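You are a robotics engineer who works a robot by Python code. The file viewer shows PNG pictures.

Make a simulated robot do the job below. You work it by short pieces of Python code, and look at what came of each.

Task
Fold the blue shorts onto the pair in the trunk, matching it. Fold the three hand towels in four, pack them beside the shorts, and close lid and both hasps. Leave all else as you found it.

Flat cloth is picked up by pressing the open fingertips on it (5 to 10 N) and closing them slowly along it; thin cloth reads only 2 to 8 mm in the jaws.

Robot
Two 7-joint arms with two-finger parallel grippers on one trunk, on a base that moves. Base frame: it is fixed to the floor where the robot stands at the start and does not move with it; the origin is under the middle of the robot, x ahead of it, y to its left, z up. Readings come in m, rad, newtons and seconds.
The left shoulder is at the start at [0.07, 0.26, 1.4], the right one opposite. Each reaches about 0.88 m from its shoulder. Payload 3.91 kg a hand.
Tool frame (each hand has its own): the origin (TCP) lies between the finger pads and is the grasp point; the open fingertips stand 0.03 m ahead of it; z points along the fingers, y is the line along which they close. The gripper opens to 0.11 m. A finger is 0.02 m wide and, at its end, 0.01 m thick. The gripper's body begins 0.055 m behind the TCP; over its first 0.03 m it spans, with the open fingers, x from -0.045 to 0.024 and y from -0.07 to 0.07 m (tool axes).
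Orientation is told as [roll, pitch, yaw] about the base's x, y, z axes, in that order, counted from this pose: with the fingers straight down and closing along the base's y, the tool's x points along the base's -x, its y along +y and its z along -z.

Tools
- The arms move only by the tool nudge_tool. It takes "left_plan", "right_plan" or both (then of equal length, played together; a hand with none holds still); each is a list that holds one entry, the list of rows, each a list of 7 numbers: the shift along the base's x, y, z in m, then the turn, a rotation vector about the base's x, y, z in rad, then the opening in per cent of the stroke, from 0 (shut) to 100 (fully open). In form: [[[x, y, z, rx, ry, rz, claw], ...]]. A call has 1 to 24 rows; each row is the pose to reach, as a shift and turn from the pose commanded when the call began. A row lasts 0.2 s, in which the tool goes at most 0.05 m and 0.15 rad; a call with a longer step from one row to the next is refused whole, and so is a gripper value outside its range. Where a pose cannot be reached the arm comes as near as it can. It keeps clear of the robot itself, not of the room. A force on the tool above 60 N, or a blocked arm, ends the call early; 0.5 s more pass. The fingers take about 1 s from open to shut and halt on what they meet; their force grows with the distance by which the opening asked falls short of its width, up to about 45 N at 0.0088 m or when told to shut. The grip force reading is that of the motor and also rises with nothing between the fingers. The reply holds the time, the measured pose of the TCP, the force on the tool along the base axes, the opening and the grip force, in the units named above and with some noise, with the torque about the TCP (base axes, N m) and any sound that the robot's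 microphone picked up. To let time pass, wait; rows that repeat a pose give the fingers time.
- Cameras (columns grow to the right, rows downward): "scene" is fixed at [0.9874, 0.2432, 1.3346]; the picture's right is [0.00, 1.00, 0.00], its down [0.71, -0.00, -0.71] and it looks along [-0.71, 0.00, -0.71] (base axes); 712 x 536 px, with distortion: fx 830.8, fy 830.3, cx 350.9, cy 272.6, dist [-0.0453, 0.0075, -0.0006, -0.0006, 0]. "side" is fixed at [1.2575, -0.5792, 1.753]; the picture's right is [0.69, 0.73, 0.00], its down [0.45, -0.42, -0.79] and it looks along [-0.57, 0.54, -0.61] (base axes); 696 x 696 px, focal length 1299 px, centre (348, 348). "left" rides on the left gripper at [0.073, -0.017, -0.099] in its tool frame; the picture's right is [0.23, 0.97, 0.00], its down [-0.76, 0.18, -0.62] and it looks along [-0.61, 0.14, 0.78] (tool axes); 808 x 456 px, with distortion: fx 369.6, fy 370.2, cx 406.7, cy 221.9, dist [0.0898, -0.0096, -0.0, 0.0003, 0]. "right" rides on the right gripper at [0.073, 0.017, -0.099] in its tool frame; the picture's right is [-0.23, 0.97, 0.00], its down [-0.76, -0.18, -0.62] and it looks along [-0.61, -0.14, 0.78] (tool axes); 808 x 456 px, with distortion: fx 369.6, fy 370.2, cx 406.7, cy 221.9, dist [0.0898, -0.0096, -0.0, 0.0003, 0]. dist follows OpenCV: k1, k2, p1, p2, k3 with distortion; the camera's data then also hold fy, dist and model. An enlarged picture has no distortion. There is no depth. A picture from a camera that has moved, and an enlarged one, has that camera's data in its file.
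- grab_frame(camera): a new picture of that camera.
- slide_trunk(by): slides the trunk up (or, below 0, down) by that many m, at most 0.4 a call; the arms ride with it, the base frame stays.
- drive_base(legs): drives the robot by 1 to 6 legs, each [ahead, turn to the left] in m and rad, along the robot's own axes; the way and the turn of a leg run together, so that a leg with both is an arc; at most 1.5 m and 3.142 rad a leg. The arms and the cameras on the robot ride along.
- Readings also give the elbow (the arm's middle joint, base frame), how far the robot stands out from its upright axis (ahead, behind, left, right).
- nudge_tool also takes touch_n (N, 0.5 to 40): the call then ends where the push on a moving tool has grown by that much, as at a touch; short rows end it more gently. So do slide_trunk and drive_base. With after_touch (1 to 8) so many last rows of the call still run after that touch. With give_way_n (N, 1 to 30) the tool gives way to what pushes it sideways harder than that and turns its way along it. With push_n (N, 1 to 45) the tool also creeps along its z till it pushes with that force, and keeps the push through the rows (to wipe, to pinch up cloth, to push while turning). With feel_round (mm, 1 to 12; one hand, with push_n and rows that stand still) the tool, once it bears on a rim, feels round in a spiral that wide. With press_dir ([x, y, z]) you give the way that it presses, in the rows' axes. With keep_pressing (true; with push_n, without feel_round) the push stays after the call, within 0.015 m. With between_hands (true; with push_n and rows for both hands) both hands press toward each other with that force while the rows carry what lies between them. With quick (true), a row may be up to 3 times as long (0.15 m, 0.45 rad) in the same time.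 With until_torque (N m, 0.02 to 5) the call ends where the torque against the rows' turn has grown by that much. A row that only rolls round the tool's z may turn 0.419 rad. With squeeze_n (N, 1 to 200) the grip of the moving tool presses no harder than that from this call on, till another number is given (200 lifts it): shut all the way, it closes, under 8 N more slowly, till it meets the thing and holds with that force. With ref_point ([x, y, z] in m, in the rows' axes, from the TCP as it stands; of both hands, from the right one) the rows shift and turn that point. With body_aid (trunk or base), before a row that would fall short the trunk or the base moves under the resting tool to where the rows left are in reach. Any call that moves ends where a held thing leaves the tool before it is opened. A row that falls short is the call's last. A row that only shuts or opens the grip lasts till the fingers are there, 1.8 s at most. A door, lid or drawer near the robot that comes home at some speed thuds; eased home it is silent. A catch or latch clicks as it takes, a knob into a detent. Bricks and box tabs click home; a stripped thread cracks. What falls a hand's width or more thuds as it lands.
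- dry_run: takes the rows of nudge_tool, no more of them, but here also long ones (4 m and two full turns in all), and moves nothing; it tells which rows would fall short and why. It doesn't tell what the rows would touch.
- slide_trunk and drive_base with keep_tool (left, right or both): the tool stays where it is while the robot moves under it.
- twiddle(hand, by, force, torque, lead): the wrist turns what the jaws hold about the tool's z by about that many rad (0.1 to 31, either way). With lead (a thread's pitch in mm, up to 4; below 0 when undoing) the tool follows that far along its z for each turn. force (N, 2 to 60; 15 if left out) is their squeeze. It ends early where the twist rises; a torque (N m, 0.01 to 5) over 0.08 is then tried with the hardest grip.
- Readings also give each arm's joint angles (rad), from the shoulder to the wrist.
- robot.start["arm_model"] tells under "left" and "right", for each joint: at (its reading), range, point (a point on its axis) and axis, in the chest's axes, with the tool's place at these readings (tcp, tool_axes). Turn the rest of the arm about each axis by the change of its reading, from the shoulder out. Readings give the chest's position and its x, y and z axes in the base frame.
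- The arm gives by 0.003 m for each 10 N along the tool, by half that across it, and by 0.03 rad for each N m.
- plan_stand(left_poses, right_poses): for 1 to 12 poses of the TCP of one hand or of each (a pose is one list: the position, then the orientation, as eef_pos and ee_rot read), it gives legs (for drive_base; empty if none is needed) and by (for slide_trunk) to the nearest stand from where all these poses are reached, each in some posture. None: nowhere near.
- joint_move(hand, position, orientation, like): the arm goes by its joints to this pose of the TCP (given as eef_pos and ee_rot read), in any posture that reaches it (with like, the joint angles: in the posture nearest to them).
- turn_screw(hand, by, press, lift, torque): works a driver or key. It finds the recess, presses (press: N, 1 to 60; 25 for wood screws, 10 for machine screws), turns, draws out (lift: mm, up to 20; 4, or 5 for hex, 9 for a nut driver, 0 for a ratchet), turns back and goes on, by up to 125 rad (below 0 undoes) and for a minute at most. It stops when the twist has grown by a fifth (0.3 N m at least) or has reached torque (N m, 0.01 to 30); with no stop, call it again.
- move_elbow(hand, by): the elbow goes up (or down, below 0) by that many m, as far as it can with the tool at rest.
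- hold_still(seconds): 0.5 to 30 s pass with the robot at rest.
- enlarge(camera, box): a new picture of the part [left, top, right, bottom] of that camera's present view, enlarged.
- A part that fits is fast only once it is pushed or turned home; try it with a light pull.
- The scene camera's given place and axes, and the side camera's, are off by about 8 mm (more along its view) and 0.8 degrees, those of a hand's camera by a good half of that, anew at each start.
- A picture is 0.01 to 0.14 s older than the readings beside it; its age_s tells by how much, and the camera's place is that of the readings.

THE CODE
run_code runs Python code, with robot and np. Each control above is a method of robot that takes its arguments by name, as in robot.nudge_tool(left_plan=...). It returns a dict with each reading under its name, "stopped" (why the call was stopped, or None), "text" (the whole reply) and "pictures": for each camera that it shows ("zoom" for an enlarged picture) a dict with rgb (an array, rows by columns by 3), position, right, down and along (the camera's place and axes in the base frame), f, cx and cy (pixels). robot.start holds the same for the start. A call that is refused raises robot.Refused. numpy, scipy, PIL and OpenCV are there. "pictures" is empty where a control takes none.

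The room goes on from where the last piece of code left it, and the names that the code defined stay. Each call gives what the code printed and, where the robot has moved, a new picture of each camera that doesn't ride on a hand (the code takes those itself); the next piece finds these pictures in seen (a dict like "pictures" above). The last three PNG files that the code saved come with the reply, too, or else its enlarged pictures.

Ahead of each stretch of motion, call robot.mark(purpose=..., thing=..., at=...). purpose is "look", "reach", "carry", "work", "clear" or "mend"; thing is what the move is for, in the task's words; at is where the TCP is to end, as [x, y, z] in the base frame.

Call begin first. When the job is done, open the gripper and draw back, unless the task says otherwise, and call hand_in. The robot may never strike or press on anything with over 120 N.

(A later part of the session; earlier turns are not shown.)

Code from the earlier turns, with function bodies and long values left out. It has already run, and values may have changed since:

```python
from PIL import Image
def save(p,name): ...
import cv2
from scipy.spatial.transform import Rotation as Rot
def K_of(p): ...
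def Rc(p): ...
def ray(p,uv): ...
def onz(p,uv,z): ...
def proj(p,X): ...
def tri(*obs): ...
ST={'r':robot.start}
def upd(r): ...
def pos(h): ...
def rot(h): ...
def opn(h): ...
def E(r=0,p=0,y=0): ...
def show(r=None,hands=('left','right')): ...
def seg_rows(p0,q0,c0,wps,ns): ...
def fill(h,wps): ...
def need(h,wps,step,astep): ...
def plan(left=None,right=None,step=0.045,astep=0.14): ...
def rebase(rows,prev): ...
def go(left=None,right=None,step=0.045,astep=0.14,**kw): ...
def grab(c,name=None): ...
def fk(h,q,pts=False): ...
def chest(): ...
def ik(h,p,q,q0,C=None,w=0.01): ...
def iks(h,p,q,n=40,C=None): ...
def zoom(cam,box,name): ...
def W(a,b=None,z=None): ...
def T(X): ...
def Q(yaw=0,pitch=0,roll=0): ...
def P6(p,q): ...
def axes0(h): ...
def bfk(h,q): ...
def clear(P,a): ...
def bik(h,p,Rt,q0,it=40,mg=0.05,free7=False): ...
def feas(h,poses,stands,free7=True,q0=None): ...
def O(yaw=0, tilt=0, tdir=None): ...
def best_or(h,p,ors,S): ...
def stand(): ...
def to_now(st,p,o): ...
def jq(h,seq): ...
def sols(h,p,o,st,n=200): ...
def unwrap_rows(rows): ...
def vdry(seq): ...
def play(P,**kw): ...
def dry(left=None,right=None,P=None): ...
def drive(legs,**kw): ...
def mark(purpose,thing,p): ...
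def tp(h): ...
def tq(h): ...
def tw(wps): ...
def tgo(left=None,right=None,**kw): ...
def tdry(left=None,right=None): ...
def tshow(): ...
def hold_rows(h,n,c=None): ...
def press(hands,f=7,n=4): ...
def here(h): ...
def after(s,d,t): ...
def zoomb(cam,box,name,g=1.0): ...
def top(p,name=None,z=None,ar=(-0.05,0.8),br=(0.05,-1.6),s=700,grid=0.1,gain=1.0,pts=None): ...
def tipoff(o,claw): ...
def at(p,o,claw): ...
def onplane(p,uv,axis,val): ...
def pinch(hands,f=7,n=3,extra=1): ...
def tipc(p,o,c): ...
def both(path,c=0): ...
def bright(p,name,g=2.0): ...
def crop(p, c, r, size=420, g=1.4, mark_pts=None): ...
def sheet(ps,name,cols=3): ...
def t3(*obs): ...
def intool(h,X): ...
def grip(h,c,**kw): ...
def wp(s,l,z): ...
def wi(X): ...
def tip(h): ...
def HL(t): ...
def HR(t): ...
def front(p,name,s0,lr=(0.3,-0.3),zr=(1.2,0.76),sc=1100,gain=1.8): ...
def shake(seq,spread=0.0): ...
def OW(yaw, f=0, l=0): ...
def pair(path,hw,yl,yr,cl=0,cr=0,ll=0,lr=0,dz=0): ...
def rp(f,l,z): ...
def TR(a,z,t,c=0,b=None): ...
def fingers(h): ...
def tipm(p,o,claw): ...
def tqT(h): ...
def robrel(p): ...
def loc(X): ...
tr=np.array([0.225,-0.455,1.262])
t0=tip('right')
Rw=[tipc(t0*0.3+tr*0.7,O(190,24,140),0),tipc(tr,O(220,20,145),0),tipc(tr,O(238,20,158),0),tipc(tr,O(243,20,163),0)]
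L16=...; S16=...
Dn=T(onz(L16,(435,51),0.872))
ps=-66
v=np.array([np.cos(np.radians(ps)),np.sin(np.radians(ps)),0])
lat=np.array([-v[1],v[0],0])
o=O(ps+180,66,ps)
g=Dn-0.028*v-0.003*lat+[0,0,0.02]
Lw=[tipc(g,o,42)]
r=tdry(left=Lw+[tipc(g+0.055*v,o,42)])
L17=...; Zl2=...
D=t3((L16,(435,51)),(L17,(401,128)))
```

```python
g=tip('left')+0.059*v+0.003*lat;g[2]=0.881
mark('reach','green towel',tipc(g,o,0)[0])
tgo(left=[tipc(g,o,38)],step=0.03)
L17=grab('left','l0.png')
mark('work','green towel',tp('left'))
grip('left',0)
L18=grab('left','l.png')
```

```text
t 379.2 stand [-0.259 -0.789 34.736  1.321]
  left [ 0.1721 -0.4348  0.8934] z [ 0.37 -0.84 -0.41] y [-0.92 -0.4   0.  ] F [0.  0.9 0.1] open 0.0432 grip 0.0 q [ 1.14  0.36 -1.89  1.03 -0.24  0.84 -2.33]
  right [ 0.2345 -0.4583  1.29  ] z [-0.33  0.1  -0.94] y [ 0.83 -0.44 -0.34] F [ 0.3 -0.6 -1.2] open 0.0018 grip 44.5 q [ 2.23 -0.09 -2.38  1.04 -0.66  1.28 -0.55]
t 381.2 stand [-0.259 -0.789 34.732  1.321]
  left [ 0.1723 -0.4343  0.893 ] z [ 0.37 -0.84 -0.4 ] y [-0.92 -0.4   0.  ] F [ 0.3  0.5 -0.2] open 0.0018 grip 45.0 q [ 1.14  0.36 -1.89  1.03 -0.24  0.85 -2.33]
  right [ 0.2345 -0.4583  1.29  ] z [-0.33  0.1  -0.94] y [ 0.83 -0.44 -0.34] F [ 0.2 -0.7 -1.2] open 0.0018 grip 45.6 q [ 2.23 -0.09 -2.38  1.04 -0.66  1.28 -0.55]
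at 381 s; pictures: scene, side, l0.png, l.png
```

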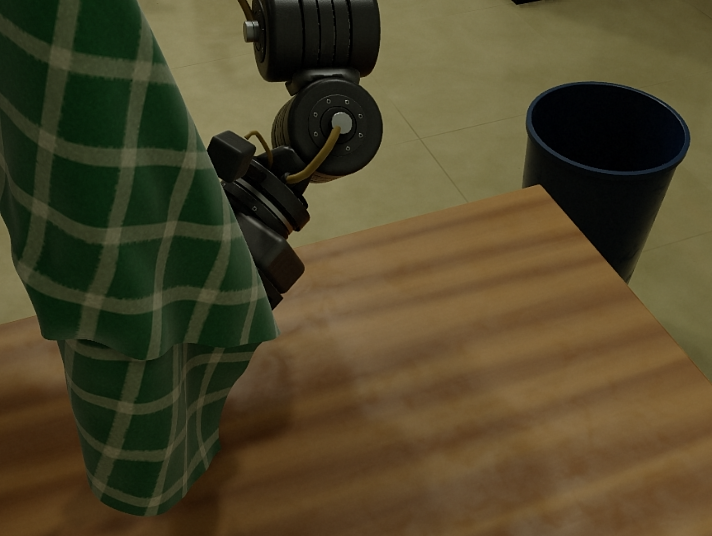

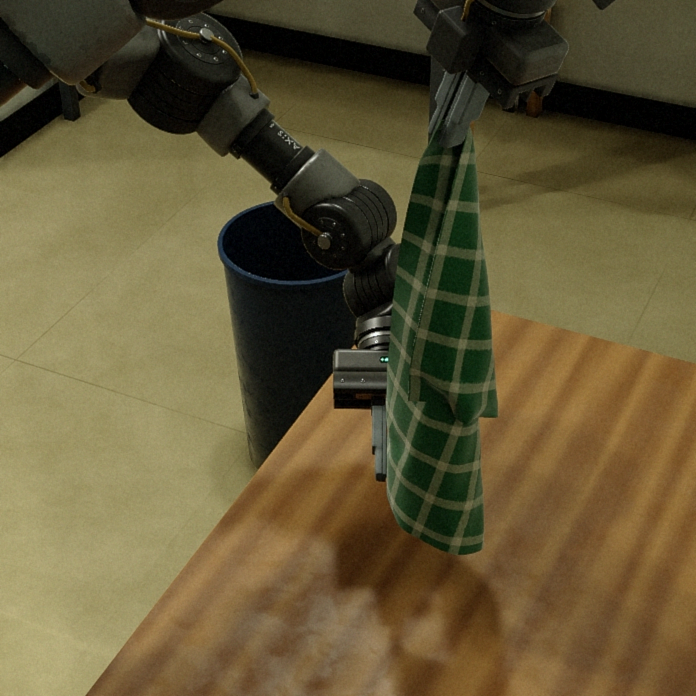

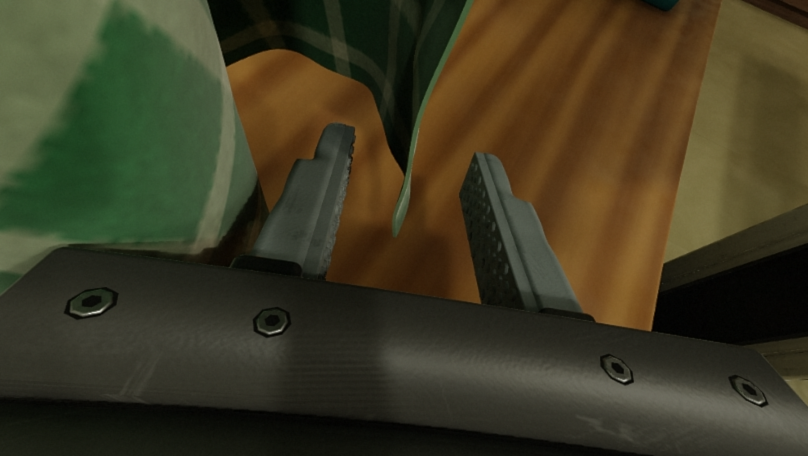

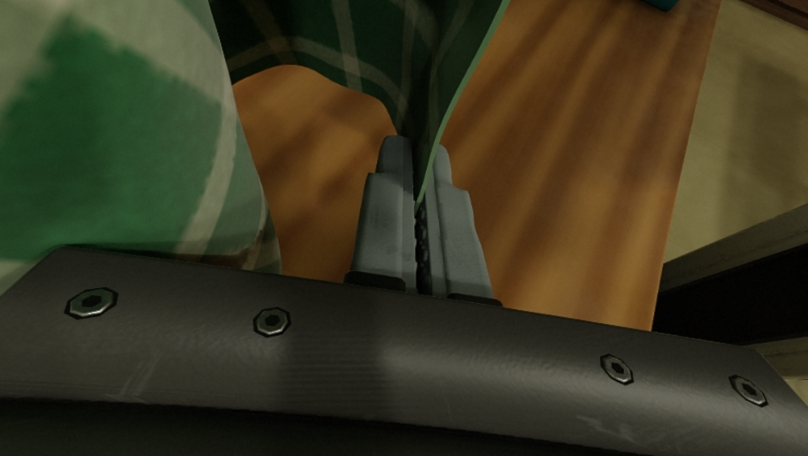

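```python
def slerp(o0,o1,t): return Rot.from_rotvec((o1*o0.inv()).as_rotvec()*t)*o0
c0=(tip('left')+tip('right'))/2;h0=(tip('left')-tip('right'))/2;print(np.linalg.norm(h0))
c1=wp(0.05,0,1.115);h1=wp(0.05,0.177,1.115-0.007)-c1
oL1=OW(90,8,-12);oR1=OW(90,5,58)
Lw=[];Rw=[]
for t in (0.2,0.4,0.6,0.8,1.0):
    c=c0+(c1-c0)*t;d=h0/np.linalg.norm(h0)*np.cos(t*np.pi/2)+h1/np.linalg.norm(h1)*np.sin(t*np.pi/2);d/=np.linalg.norm(d)
    rr=0.177 if t==1 else 0.172+0.008*(t<0.3)
    Lw.append(tipc(c+d*rr,slerp(tq('left'),oL1,t),0));Rw.append(tipc(c-d*rr,slerp(tq('right'),oR1,t),0))
    print((c+d*rr).round(3),(c-d*rr).round(3))
tdry(left=Lw,right=Rw)
```

```text
0.19162072655815285
[ 0.181 -0.402  0.911] [ 0.263 -0.497  1.249]
[ 0.185 -0.355  0.951] [ 0.296 -0.529  1.226]
[ 0.191 -0.314  0.995] [ 0.326 -0.555  1.2  ]
[ 0.204 -0.282  1.048] [ 0.35  -0.571  1.164]
[ 0.221 -0.259  1.108] [ 0.37  -0.579  1.122]
every row is in reach
at 382 s; pictures: scene, side
```

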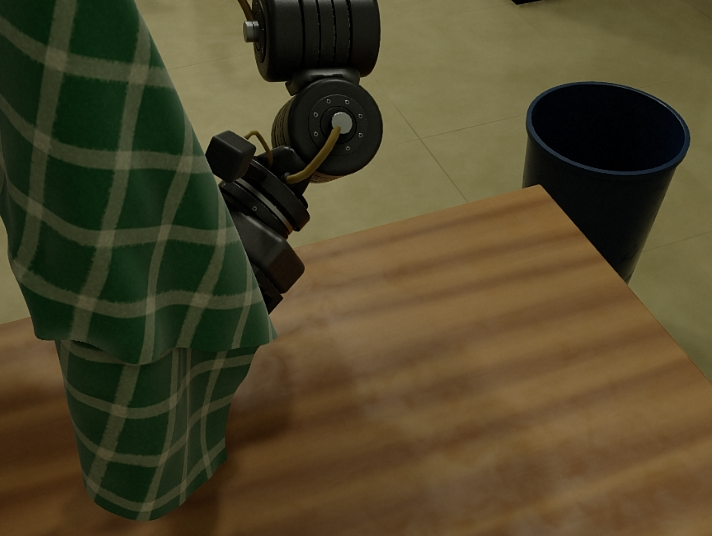

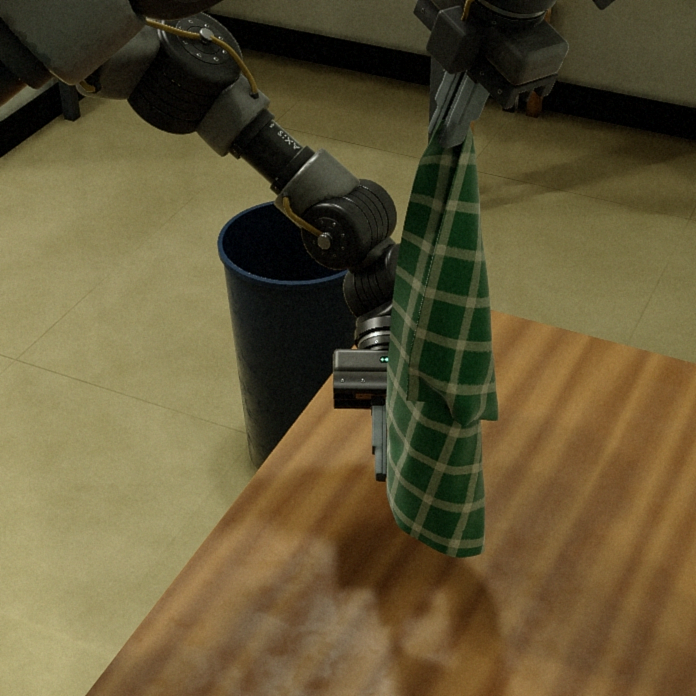

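```python
mark('work','green towel',Lw[-1][0])
tgo(left=Lw,right=Rw)
print('elbow',T(np.array(ST['r']['right_elbow'])))
C17=grab('scene');S17=grab('side');L17=grab('left','l.png');R17=grab('right','r.png')
front(S17,'f.png',0.05)
```

```text
t 386.8 stand [-0.259 -0.789 34.736  1.321]
  left [ 0.2138 -0.2546  1.1372] z [ 0.22 -0.12 -0.97] y [-0.89 -0.43 -0.15] F [ 1.1  0.2 -0.2] open 0.0018 grip 45.1 q [ 1.92  0.21 -2.23  1.06 -0.92  0.63 -2.31]
  right [ 0.3794 -0.6031  1.1376] z [-0.3   0.8  -0.53] y [-0.92 -0.39 -0.07] F [-0.1 -1.4 -1.5] open 0.0018 grip 45.1 q [ 1.43  0.84 -1.44  1.5  -0.73  0.49  1.01]
elbow [ 0.3194 -1.0238  1.286 ]
at 388 s; pictures: scene, side, l.png, r.png, f.png
```

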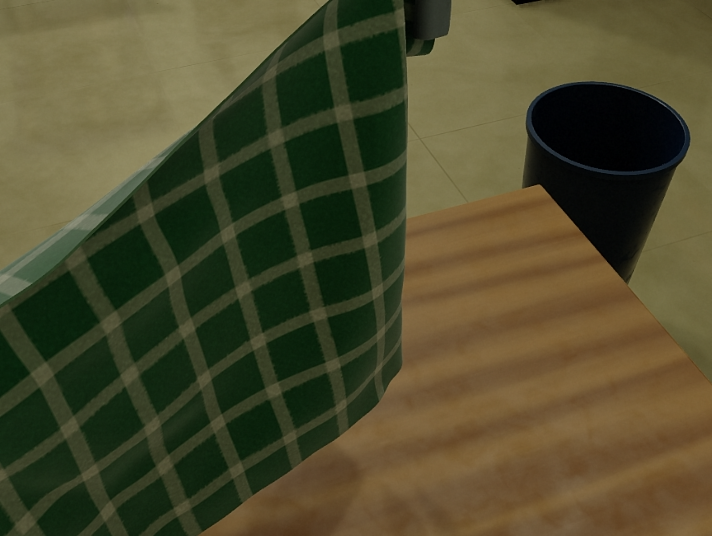

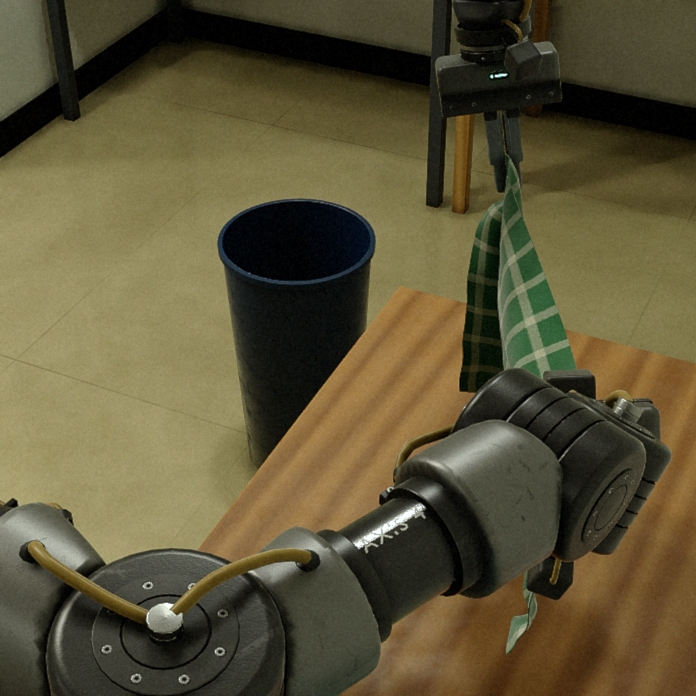

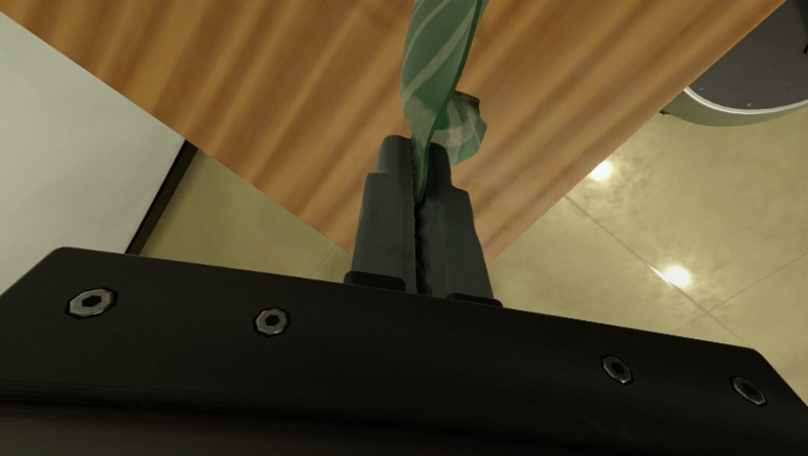

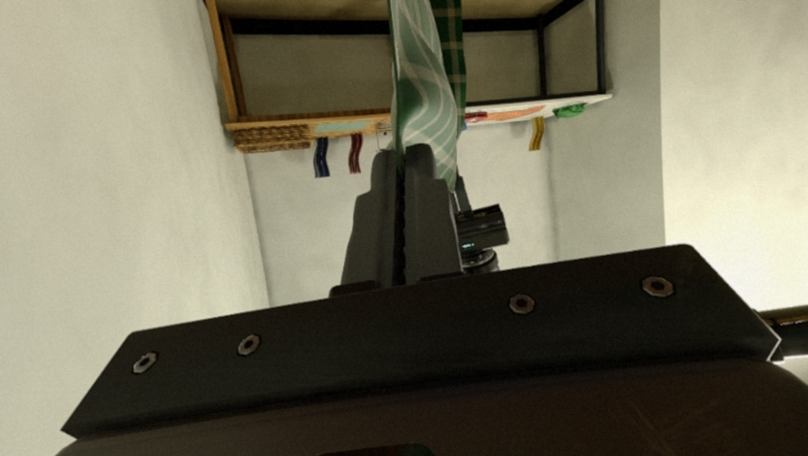

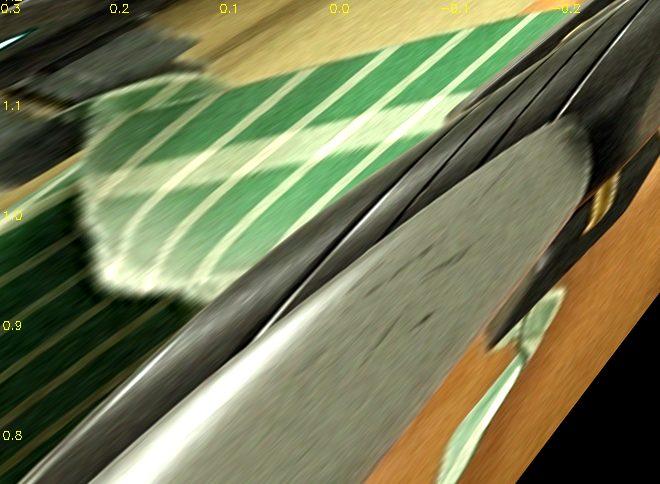

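```python
front(C17,'f.png',0.055,gain=2.2)
Zs=zoomb('side',[400,110,680,390],'zs.png',1.8)
print(wi(tip('left')),wi(tip('right')))
K=t3((S17,(460,390)),(L17,(456,92)));print(wi(K))
K=t3((S17,(460,390)),(L17,(478,100)));print(wi(K))
K=t3((S17,(497,205)),(C17,(433,52)));print(wi(K))
```

```text
[0.0499 0.1772 1.1082] [ 0.0504 -0.1771  1.1218]
[ 0.1959 -0.2775  0.8453] [0.0063, 0.0063]
[0.0196 0.1701 0.8453]
[ 0.1854 -0.2831  0.8488] [0.0055, 0.0055]
[0.0078 0.1695 0.8488]
[ 0.2044 -0.2511  1.0769] [0.0063, 0.0063]
[0.0385 0.1905 1.0769]
at 389 s; pictures: f.png, zs.png
```

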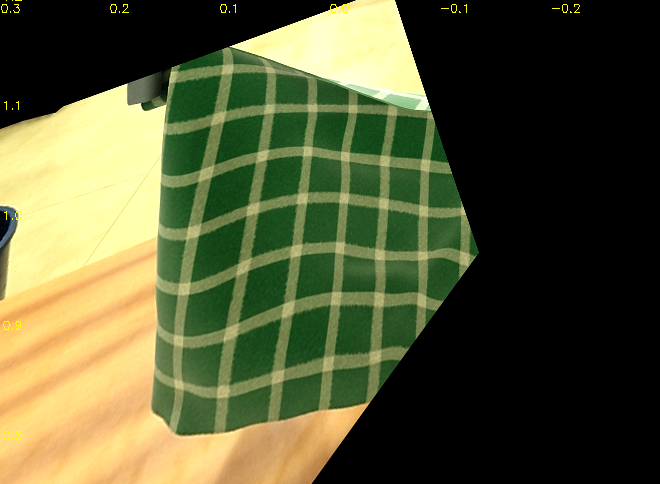

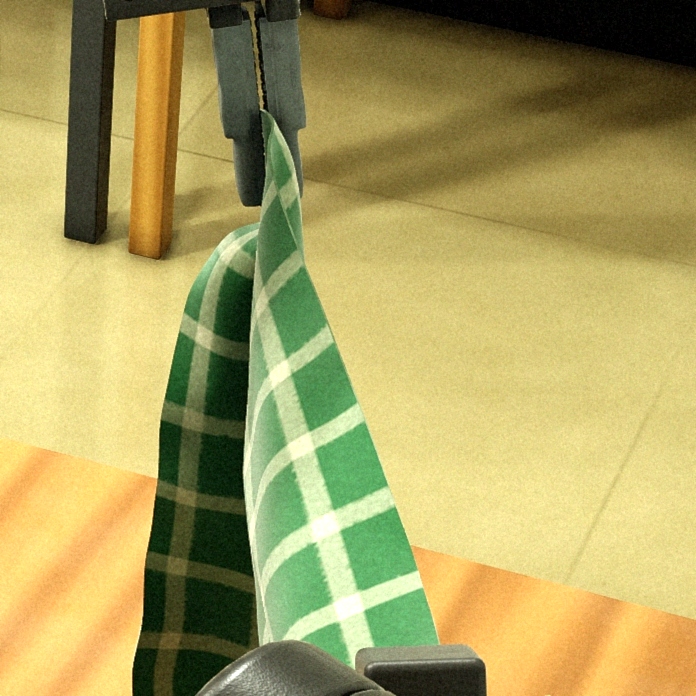

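```python
oL=OW(90,5,22);oR=O(100,76,100)
Lw=[tipc(wp(0.035,0.185,1.10),oL,0)];Rw=[tipc(wp(0.035,-0.185,1.115),oR,0)]
r=tdry(left=Lw,right=Rw)
if 'every row' in r['text']:
    mark('work','green towel',Lw[-1][0])
    tgo(left=Lw,right=Rw)
    print('elbow',T(np.array(ST['r']['right_elbow'])))
    C17=grab('scene');S17=grab('side');L17=grab('left','l.png');R17=grab('right','r.png')
    front(C17,'f.png',0.035,gain=2.2)
```

```text
every row is in reach
t 390.9 stand [-0.259 -0.789 34.732  1.321]
  left [ 0.2059 -0.2697  1.1276] z [-0.08  0.37 -0.92] y [-0.91 -0.41 -0.09] F [0.5 0.  0.1] open 0.0018 grip 45.1 q [ 1.9  -0.15 -2.4   0.88 -1.31  0.47 -2.37]
  right [ 0.3642 -0.6222  1.1225] z [-0.17  0.96 -0.24] y [-0.98 -0.18  0.  ] F [ 0.3 -1.5 -1.4] open 0.0018 grip 44.9 q [ 1.11  0.99 -1.29  1.7  -0.3   0.37  1.18]
elbow [ 0.2909 -1.0889  1.224 ]
at 391 s; pictures: scene, side, l.png, r.png, f.png
```

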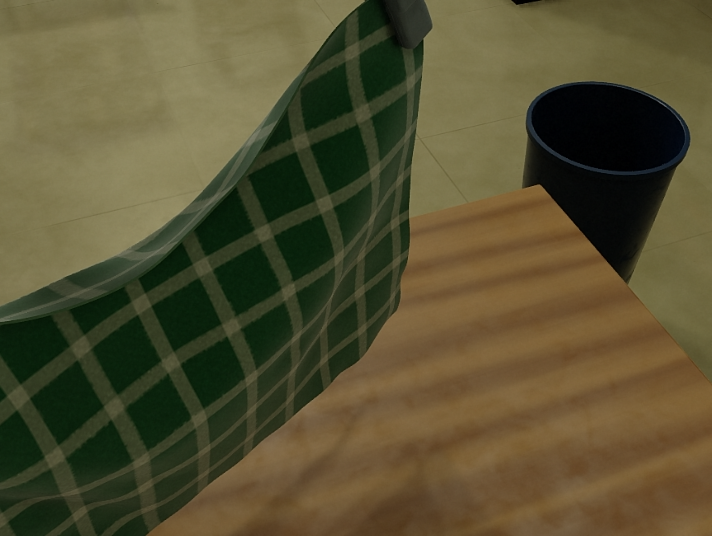

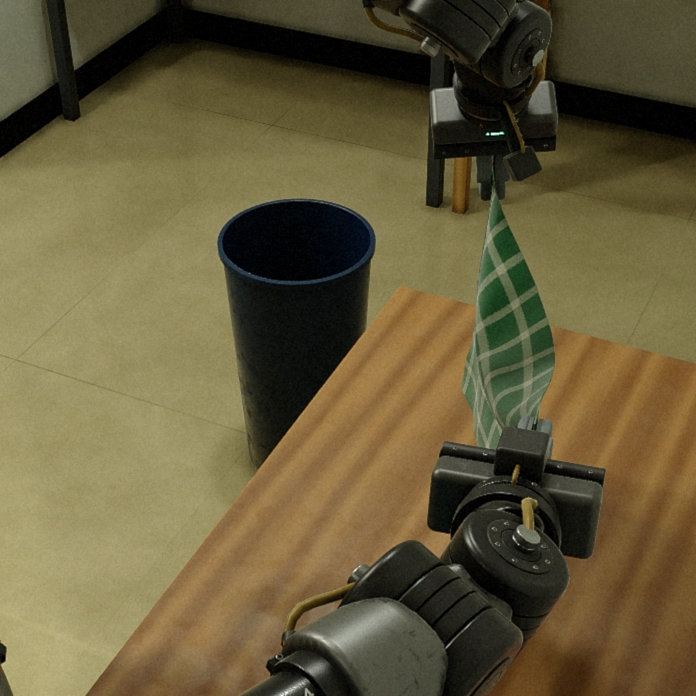

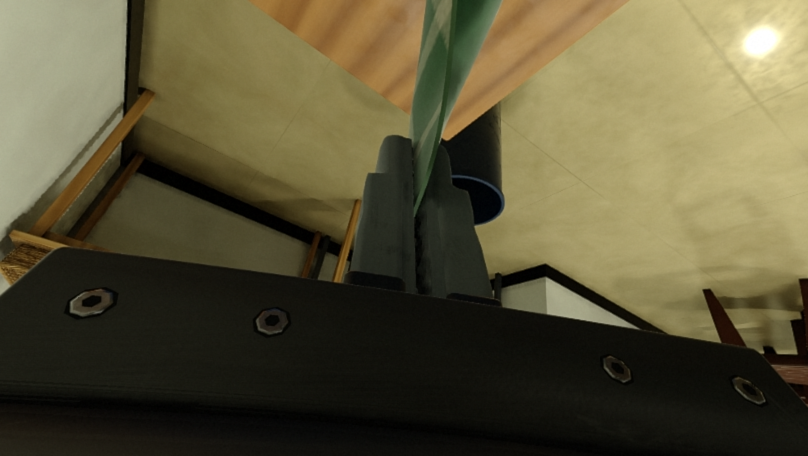

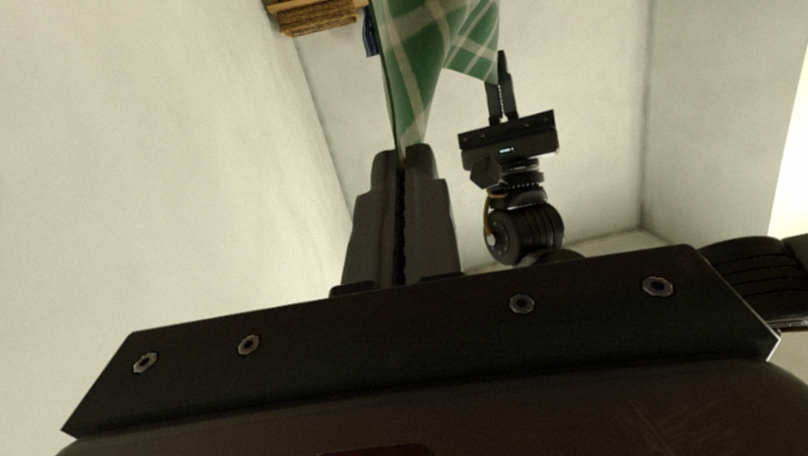

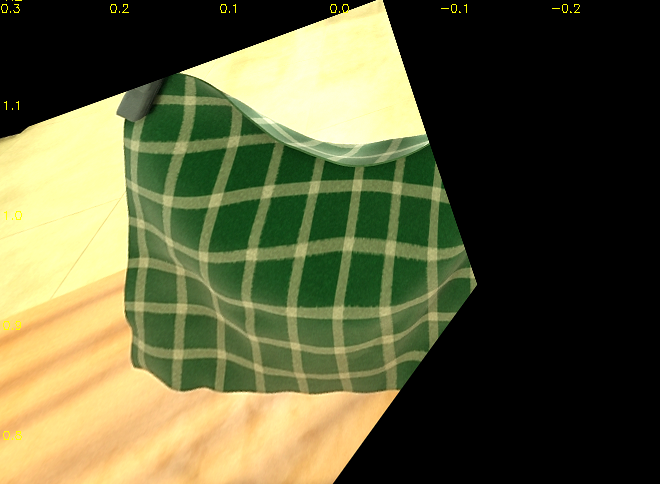

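```python
path=[(0.035,1.062),(0.015,1.032),(-0.05,0.997),(-0.135,0.932),(-0.165,0.902)]
hw=0.191
Lw=[tipc(wp(s,hw,z-0.008),OW(90,0,18),0) for s,z in path]
Rw=[tipc(wp(s,-hw,z+0.01),O(105,74,105),0) for s,z in path]
r=tdry(left=Lw,right=Rw)
if 'every row' in r['text']:
    mark('work','green towel',Lw[-1][0])
    tgo(left=Lw,right=Rw,step=0.035)
    print('elbow',T(np.array(ST['r']['right_elbow'])))
    C18=grab('scene');S18=grab('side');L18=grab('left','l.png');R18=grab('right','r.png')
    i1=top(C18,None,z=0.763,ar=(-0.05,0.5),br=(-0.15,-0.75),s=1000,grid=0.05,gain=1.8)
    i2=top(S18,None,z=0.763,ar=(-0.05,0.5),br=(-0.15,-0.75),s=1000,grid=0.05,gain=1.5)
    Image.fromarray(np.hstack([i1,i2])).save('t.png')
```

```text
every row is in reach
t 395.2 stand [-0.259 -0.789 34.732  1.32 ]
  left [ 0.0238 -0.3441  0.9225] z [-0.13  0.27 -0.95] y [-0.9  -0.43  0.  ] F [ 0.6 -0.2  0.1] open 0.0018 grip 44.9 q [ 1.63  0.18 -2.25  1.73 -1.2  -0.11 -1.77]
  right [ 0.1888 -0.7098  0.9211] z [-0.24  0.93 -0.28] y [-0.97 -0.25 -0.  ] F [ 0.4 -1.7 -1.5] open 0.0018 grip 44.5 q [ 0.6   1.04 -1.47  1.89  0.03  0.29  0.74]
elbow [ 0.2263 -1.1475  1.143 ]
at 395 s; pictures: scene, side, l.png, r.png, t.png
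```

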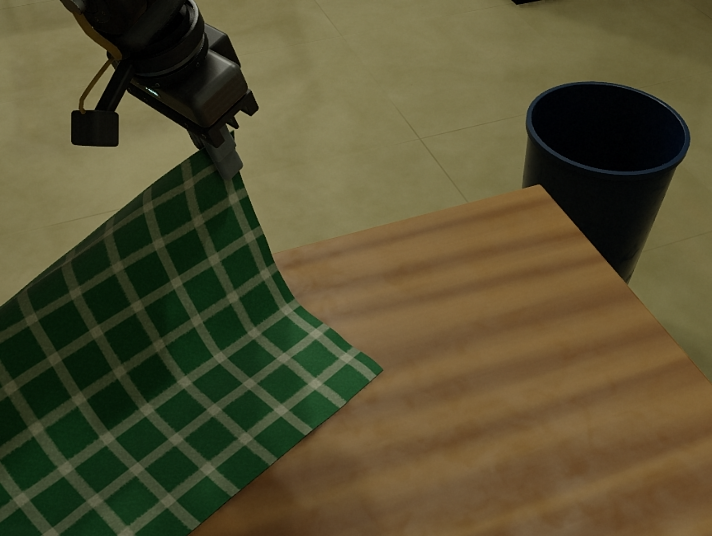

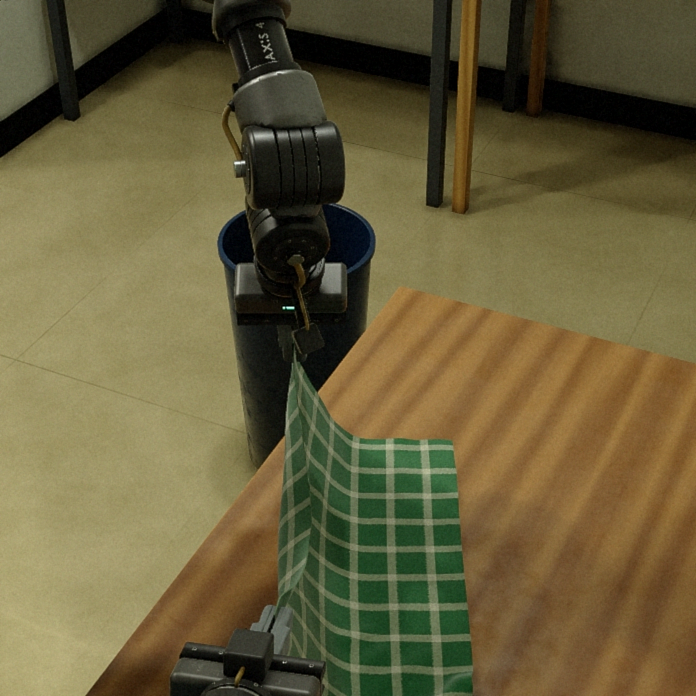

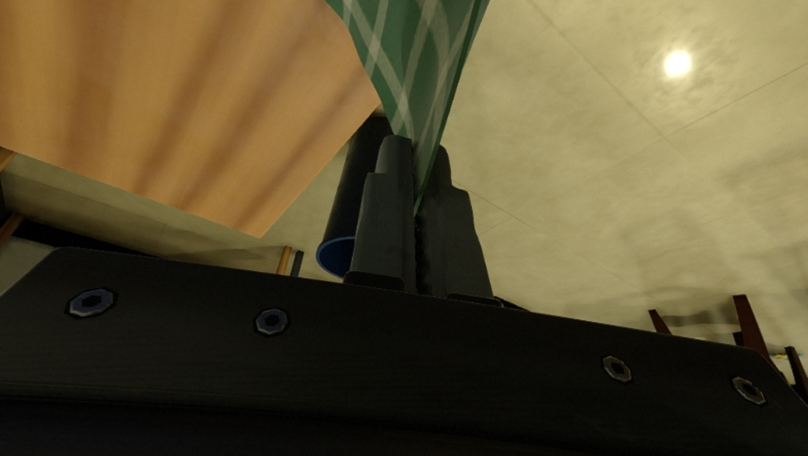

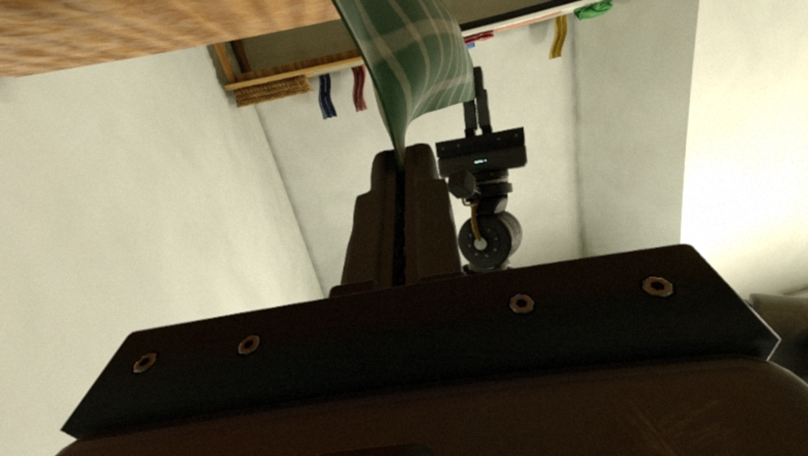

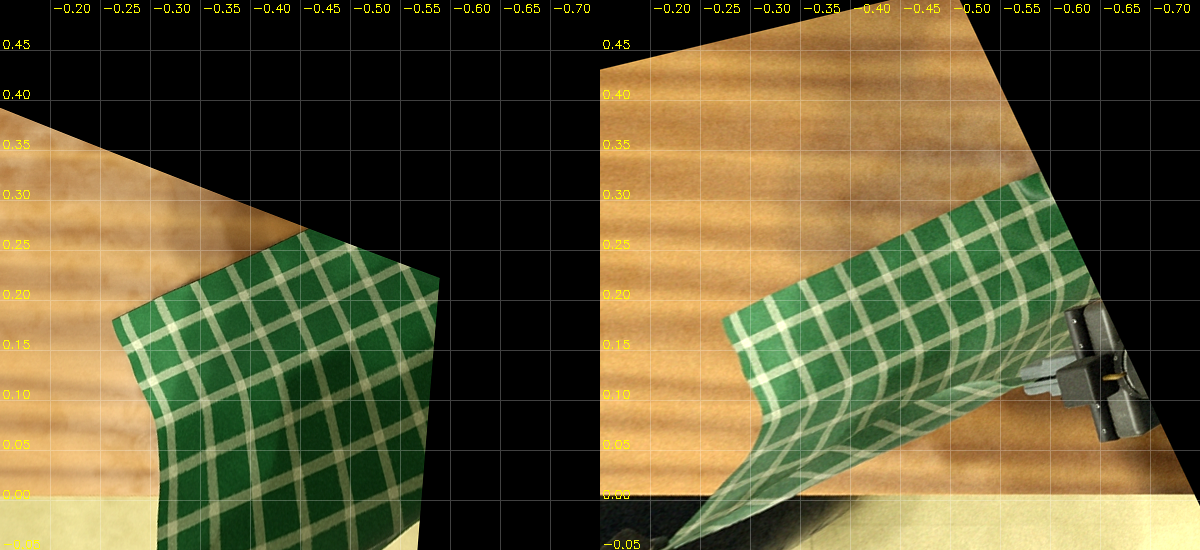

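```python
for n,p,uv in (('scene corner',C18,(383,371)),('scene hem',C18,(192,535)),('side corner',S18,(453,440)),('side hem',S18,(463,560)),('side hem2',S18,(473,690))):
    print(n,wi(T(onz(p,uv,0.763))))
X=t3((C18,(383,371)),(S18,(453,440)));print(wi(X))
Zc=zoomb('scene',[160,110,300,215],'zc.png',2.0)
im=np.array(Image.open('zc.png'))
for f in fingers('left'):
    u=proj(Zc,W(f));cv2.circle(im,(int(u[0]),int(u[1])),3,(255,0,255),-1)
Image.fromarray(im).save('zc.png')
Zs=zoomb('side',[220,560,356,696],'zs.png',1.8)
im=np.array(Image.open('zs.png'))
for f in fingers('right'):
    u=proj(Zs,W(f));cv2.circle(im,(int(u[0]),int(u[1])),3,(255,0,255),-1)
Image.fromarray(im).save('zs.png')
```

```text
scene corner [0.0132 0.1902 0.763 ]
scene hem [ 0.0149 -0.0227  0.763 ]
side corner [0.0105 0.1817 0.763 ]
side hem [ 0.0103 -0.0018  0.763 ]
side hem2 [ 0.0093 -0.1638  0.763 ]
[ 0.1779 -0.2605  0.7549] [0.0019, 0.0019]
[0.0106 0.1932 0.7549]
at 395 s; pictures: zc.png, zs.png
```

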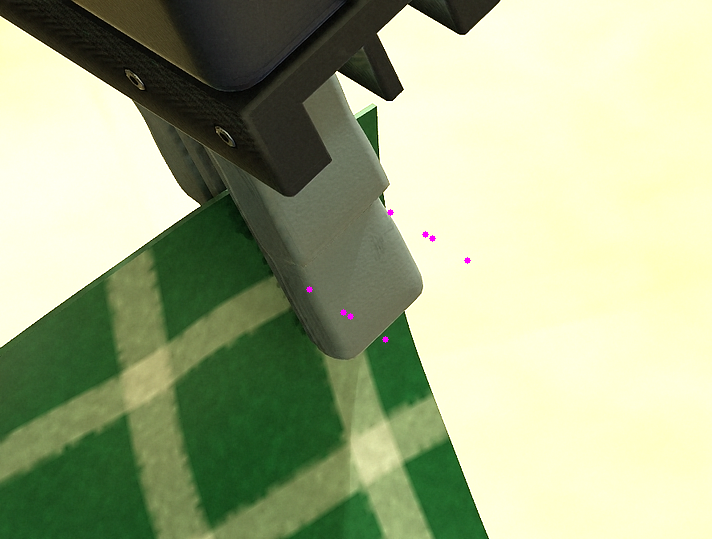

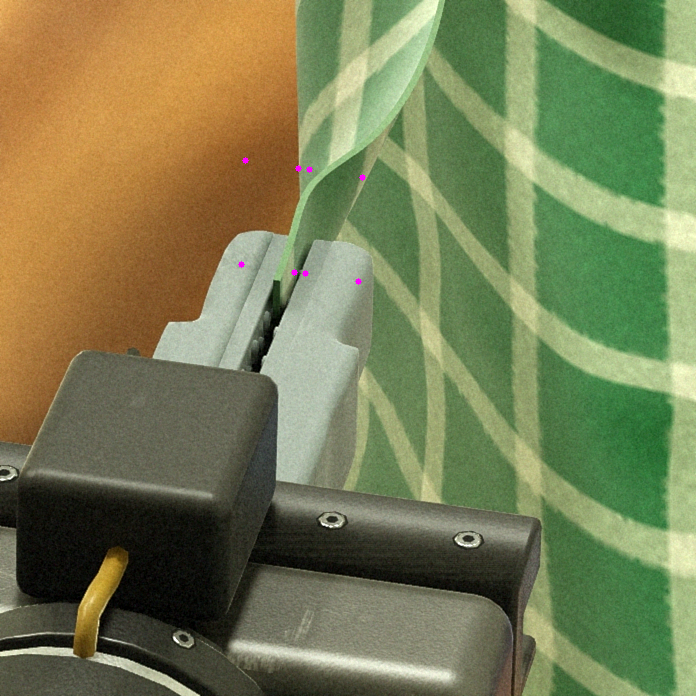

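```python
def foldpath(fl=-20):
    Lw=[tipc(wp(-0.118,0.192,0.882),OW(90,fl*0.4,16),0),tipc(wp(-0.06,0.192,0.826),OW(90,fl*0.8,12),0),tipc(wp(-0.029,0.192,0.779),OW(90,fl,8),0)]
    Rw=[tipc(wp(-0.112,-0.193,0.898),O(88,66,110),0),tipc(wp(-0.046,-0.195,0.842),O(62,54,113),0),tipc(wp(-0.006,-0.195,0.783),O(42,45,115),0)]
    return Lw,Rw
Lw,Rw=foldpath()
tdry(left=Lw,right=Rw)
st=stand()
for dz in (0.06,0.11,0.15):
  for fl in (-10,-20,-30):
    Lw,Rw=foldpath(fl)
    print(dz,fl,end=' ');vdry([(st-[0,0,0,dz],{'left':l,'right':r}) for l,r in zip(Lw,Rw)])
```

```text
left hand would fall short: row 5, 6, 7 (row 5: joint 3 at its end (1 is at the shoulder); short by 0.01 m and 0.017 rad; the last pose is in reach with the trunk moved by -0.05 m; with body_aid the robot looks for a place from which the rows are in reach)
0.06 -10 every row is in reach
0.06 -20 left hand would fall short: row 3 (row 3: joint 3 at its end (1 is at the shoulder); short by 0.053 m and 0.087 rad; another posture of the arm reaches the last pose; with body_aid the robot looks for a place from which the rows are in reach)
0.06 -30 left hand would fall short: row 2, 3 (row 2: joint 3 at its end (1 is at the shoulder); short by 0.025 m and 0.052 rad; the last pose is in reach with the trunk moved by -0.1 m; with body_aid the robot looks for a place from which the rows are in reach)
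0.11 -10 every row is in reach
0.11 -20 left hand would fall short: row 3 (row 3: joint 3 at its end (1 is at the shoulder); short by 0.041 m and 0.07 rad; another posture of the arm reaches the last pose; with body_aid the robot looks for a place from which the rows are in reach)
0.11 -30 left hand would fall short: row 2, 3 (row 2: joint 3, 5 at its end (1 is at the shoulder); short by 0.019 m and 0.052 rad; the last pose is in reach with the trunk moved by -0.05 m; with body_aid the robot looks for a place from which the rows are in reach)
0.15 -10 every row is in reach
0.15 -20 left hand would fall short: row 3 (row 3: joint 3, 5 at its end (1 is at the shoulder); short by 0.035 m and 0.07 rad; another posture of the arm reaches the last pose; with body_aid the robot looks for a place from which the rows are in reach)
0.15 -30 left hand would fall short: row 2, 3 (row 2: joint 3, 5 at its end (1 is at the shoulder); short by 0.016 m and 0.035 rad; the last pose is in reach with the trunk moved by -0.05 m; with body_aid the robot looks for a place from which the rows are in reach)
at 395 s; pictures: scene, side
```

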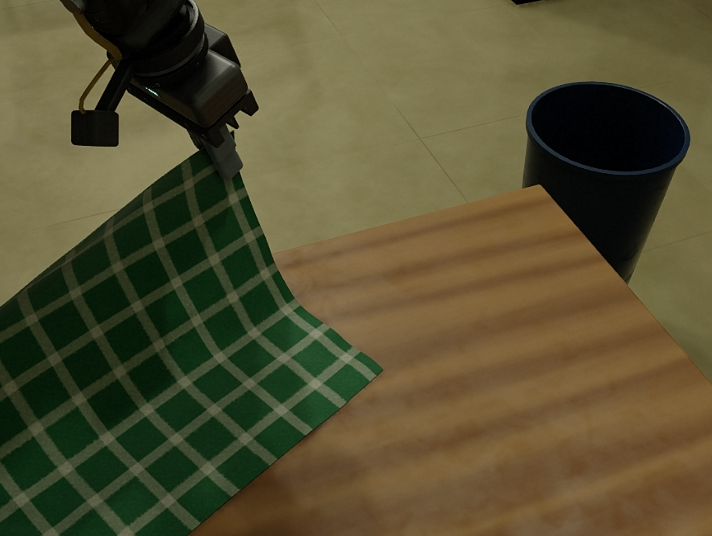

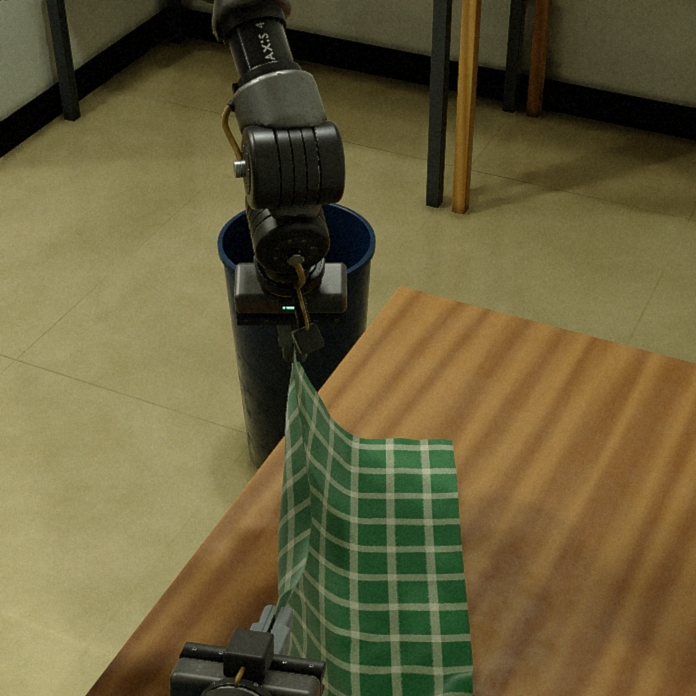

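```python
def release(Lw,Rw,fl):
    L=[tipc(wp(-0.029,0.192,0.780),Lw[-1][1],12),tipc(wp(-0.026,0.222,0.786),Lw[-1][1],14),tipc(wp(-0.03,0.24,0.83),OW(90,fl/2,0),20)]
    R=[tipc(wp(-0.006,-0.195,0.786),Rw[-1][1],12),tipc(wp(-0.006,-0.222,0.792),Rw[-1][1],14),tipc(wp(-0.02,-0.235,0.84),O(55,40,115),20)]
    return L,R
for fl in (0,-6,-10,-14):
    Lw,Rw=foldpath(fl);L,R=release(Lw,Rw,fl)
    print(fl,end=' ');tdry(left=Lw+L,right=Rw+R)
for dz in (0.06,0.1):
  for fl in (-10,-14):
    Lw,Rw=foldpath(fl);L,R=release(Lw,Rw,fl)
    print(dz,fl,end=' ');vdry([(st-[0,0,0,dz],{'left':l,'right':r}) for l,r in zip(Lw+L,Rw+R)])
```

```text
0 every row is in reach
-6 left hand would fall short: row 7, 8, 9 (row 7: joint 3 at its end (1 is at the shoulder); short by 0.006 m and 0.0 rad; another posture of the arm reaches the last pose; with body_aid the robot looks for a place from which the rows are in reach)
-10 left hand would fall short: row 7, 8, 9 (row 7: joint 3 at its end (1 is at the shoulder); short by 0.026 m and 0.035 rad; another posture of the arm reaches the last pose; with body_aid the robot looks for a place from which the rows are in reach)
-14 left hand would fall short: row 6, 7, 8, 9, 10 (row 6: joint 3 at its end (1 is at the shoulder); short by 0.016 m and 0.017 rad; another posture of the arm reaches the last pose; with body_aid the robot looks for a place from which the rows are in reach)
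0.06 -10 left hand would fall short: row 5 (row 5: joint 3 at its end (1 is at the shoulder); short by 0.012 m and 0.0 rad; another posture of the arm reaches the last pose; with body_aid the robot looks for a place from which the rows are in reach)
0.06 -14 left hand would fall short: row 3, 4, 5 (row 3: joint 3 at its end (1 is at the shoulder); short by 0.024 m and 0.035 rad; another posture of the arm reaches the last pose; with body_aid the robot looks for a place from which the rows are in reach)
0.1 -10 every row is in reach
0.1 -14 left hand would fall short: row 3, 4, 5 (row 3: joint 3 at its end (1 is at the shoulder); short by 0.013 m and 0.017 rad; another posture of the arm reaches the last pose; with body_aid the robot looks for a place from which the rows are in reach)
at 395 s; pictures: scene, side
```

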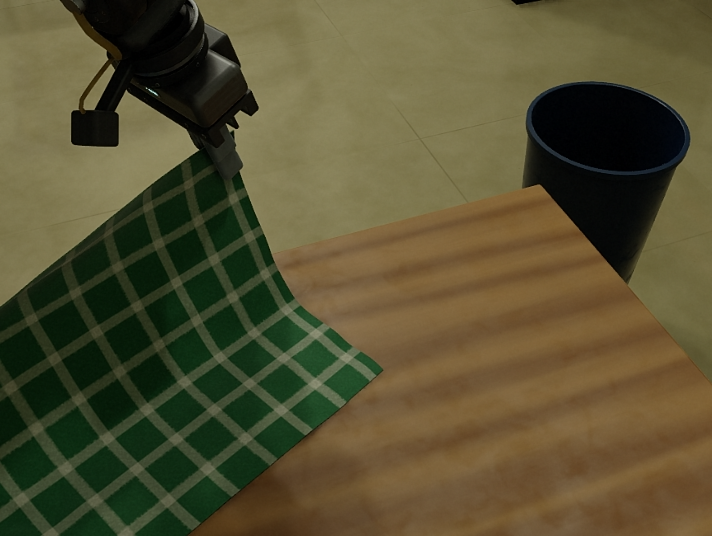

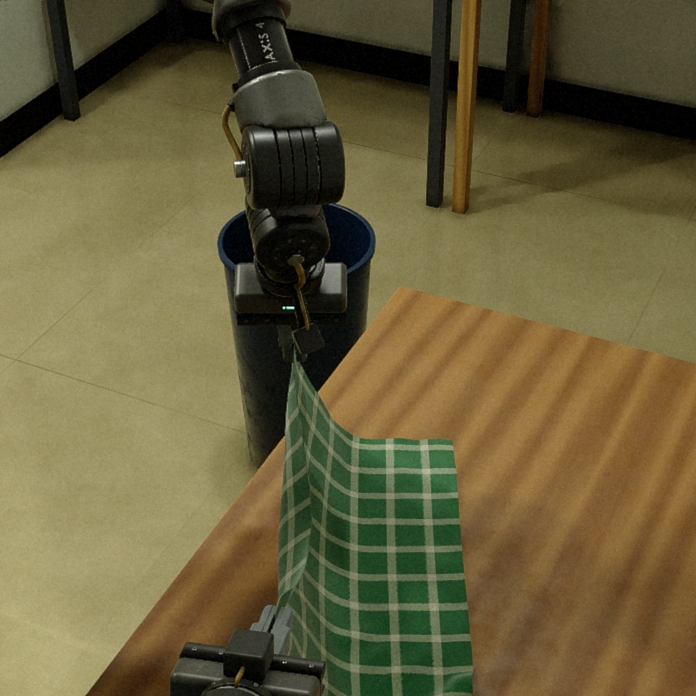

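```python
Lw,Rw=foldpath(-2)
Lw[-1]=tipc(wp(-0.031,0.192,0.776),OW(90,-2,8),0)
r=tdry(left=Lw,right=Rw)
if 'every row' in r['text']:
    mark('work','green towel',Lw[-1][0])
    tgo(left=Lw,right=Rw,step=0.035)
    print('elbow',T(np.array(ST['r']['right_elbow'])))
    C19=grab('scene');S19=grab('side');L19=grab('left','l.png');R19=grab('right','r.png')
    Zc=zoomb('scene',[200,240,440,420],'zc.png',2.0)
```

```text
every row is in reach
t 397.8 stand [-0.259 -0.79  34.736  1.321]
  left [ 0.1442 -0.2834  0.8052] z [-0.09  0.12 -0.99] y [-0.91 -0.42  0.03] F [ 1.3 -1.7  0.1] open 0.0018 grip 45.4 q [ 1.26 -0.07 -2.34  0.53 -1.    0.32 -2.48]
  right [ 0.3363 -0.6376  0.8041] z [-0.3   0.64 -0.7 ] y [-0.55  0.48  0.68] F [-0.9  0.4 -1.1] open 0.0018 grip 45.5 q [ 0.94  0.58 -1.48  0.99 -0.68  0.42  1.78]
elbow [ 0.2723 -0.9572  1.127 ]
at 398 s; pictures: scene, side, l.png, r.png, zc.png
```

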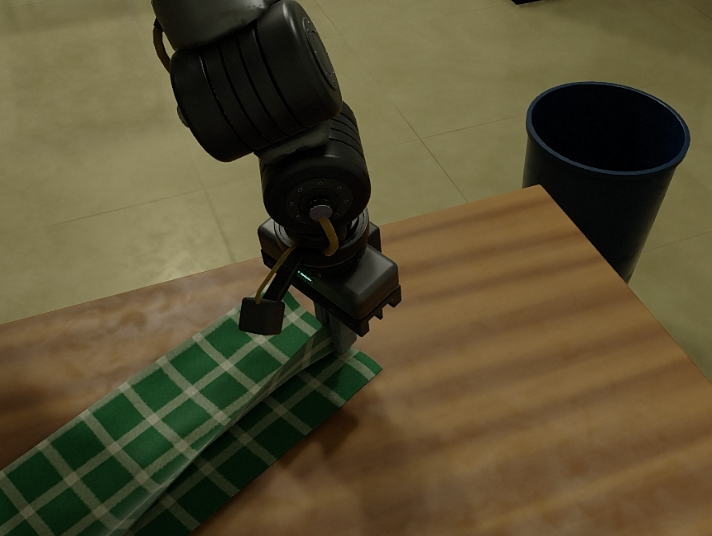

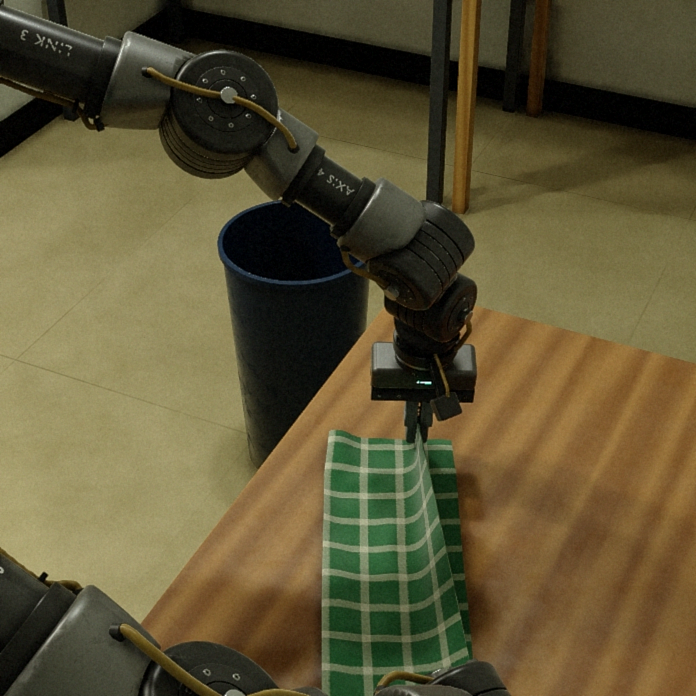

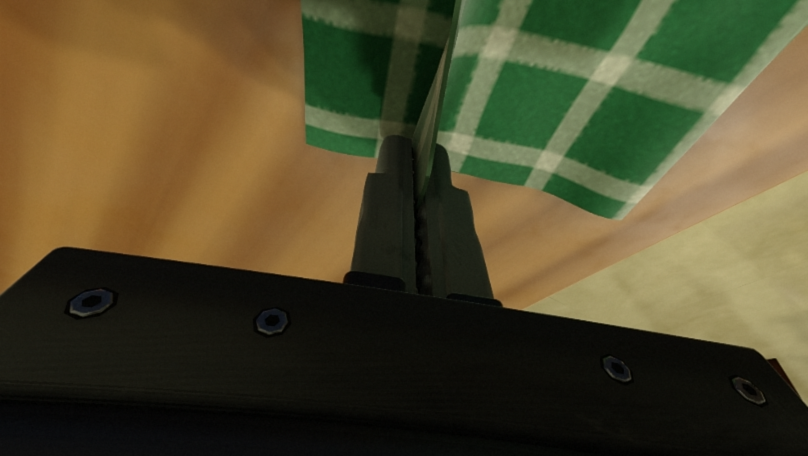

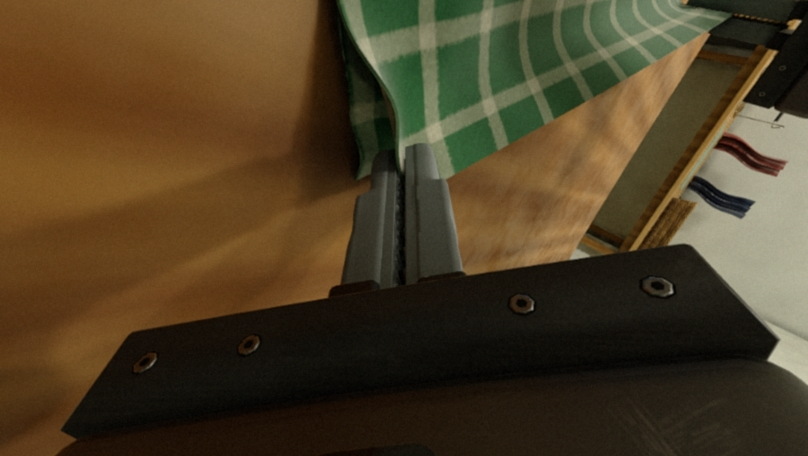

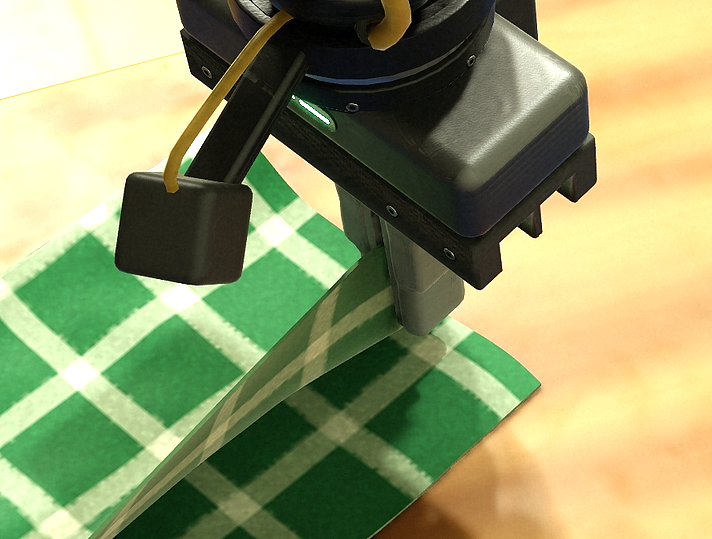

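```python
print('L corner',wi(T(onz(L19,(307,144),0.763))),'fold',wi(T(onz(L19,(618,219),0.773))))
print('R corner',wi(T(onz(R19,(358,180),0.763))))
print(wi(tip('left')),wi(tip('right')))
print('fold side',wi(T(onz(S19,(322,560),0.770))))
```

```text
L corner [0.0103 0.1972 0.763 ] fold [-0.1308  0.2002  0.773 ]
R corner [ 0.0068 -0.2034  0.763 ]
[-0.0307  0.1911  0.7755] [-0.0053 -0.1942  0.783 ]
fold side [-0.1341 -0.0092  0.77  ]
at 398 s; pictures: none, as the robot has not moved
```

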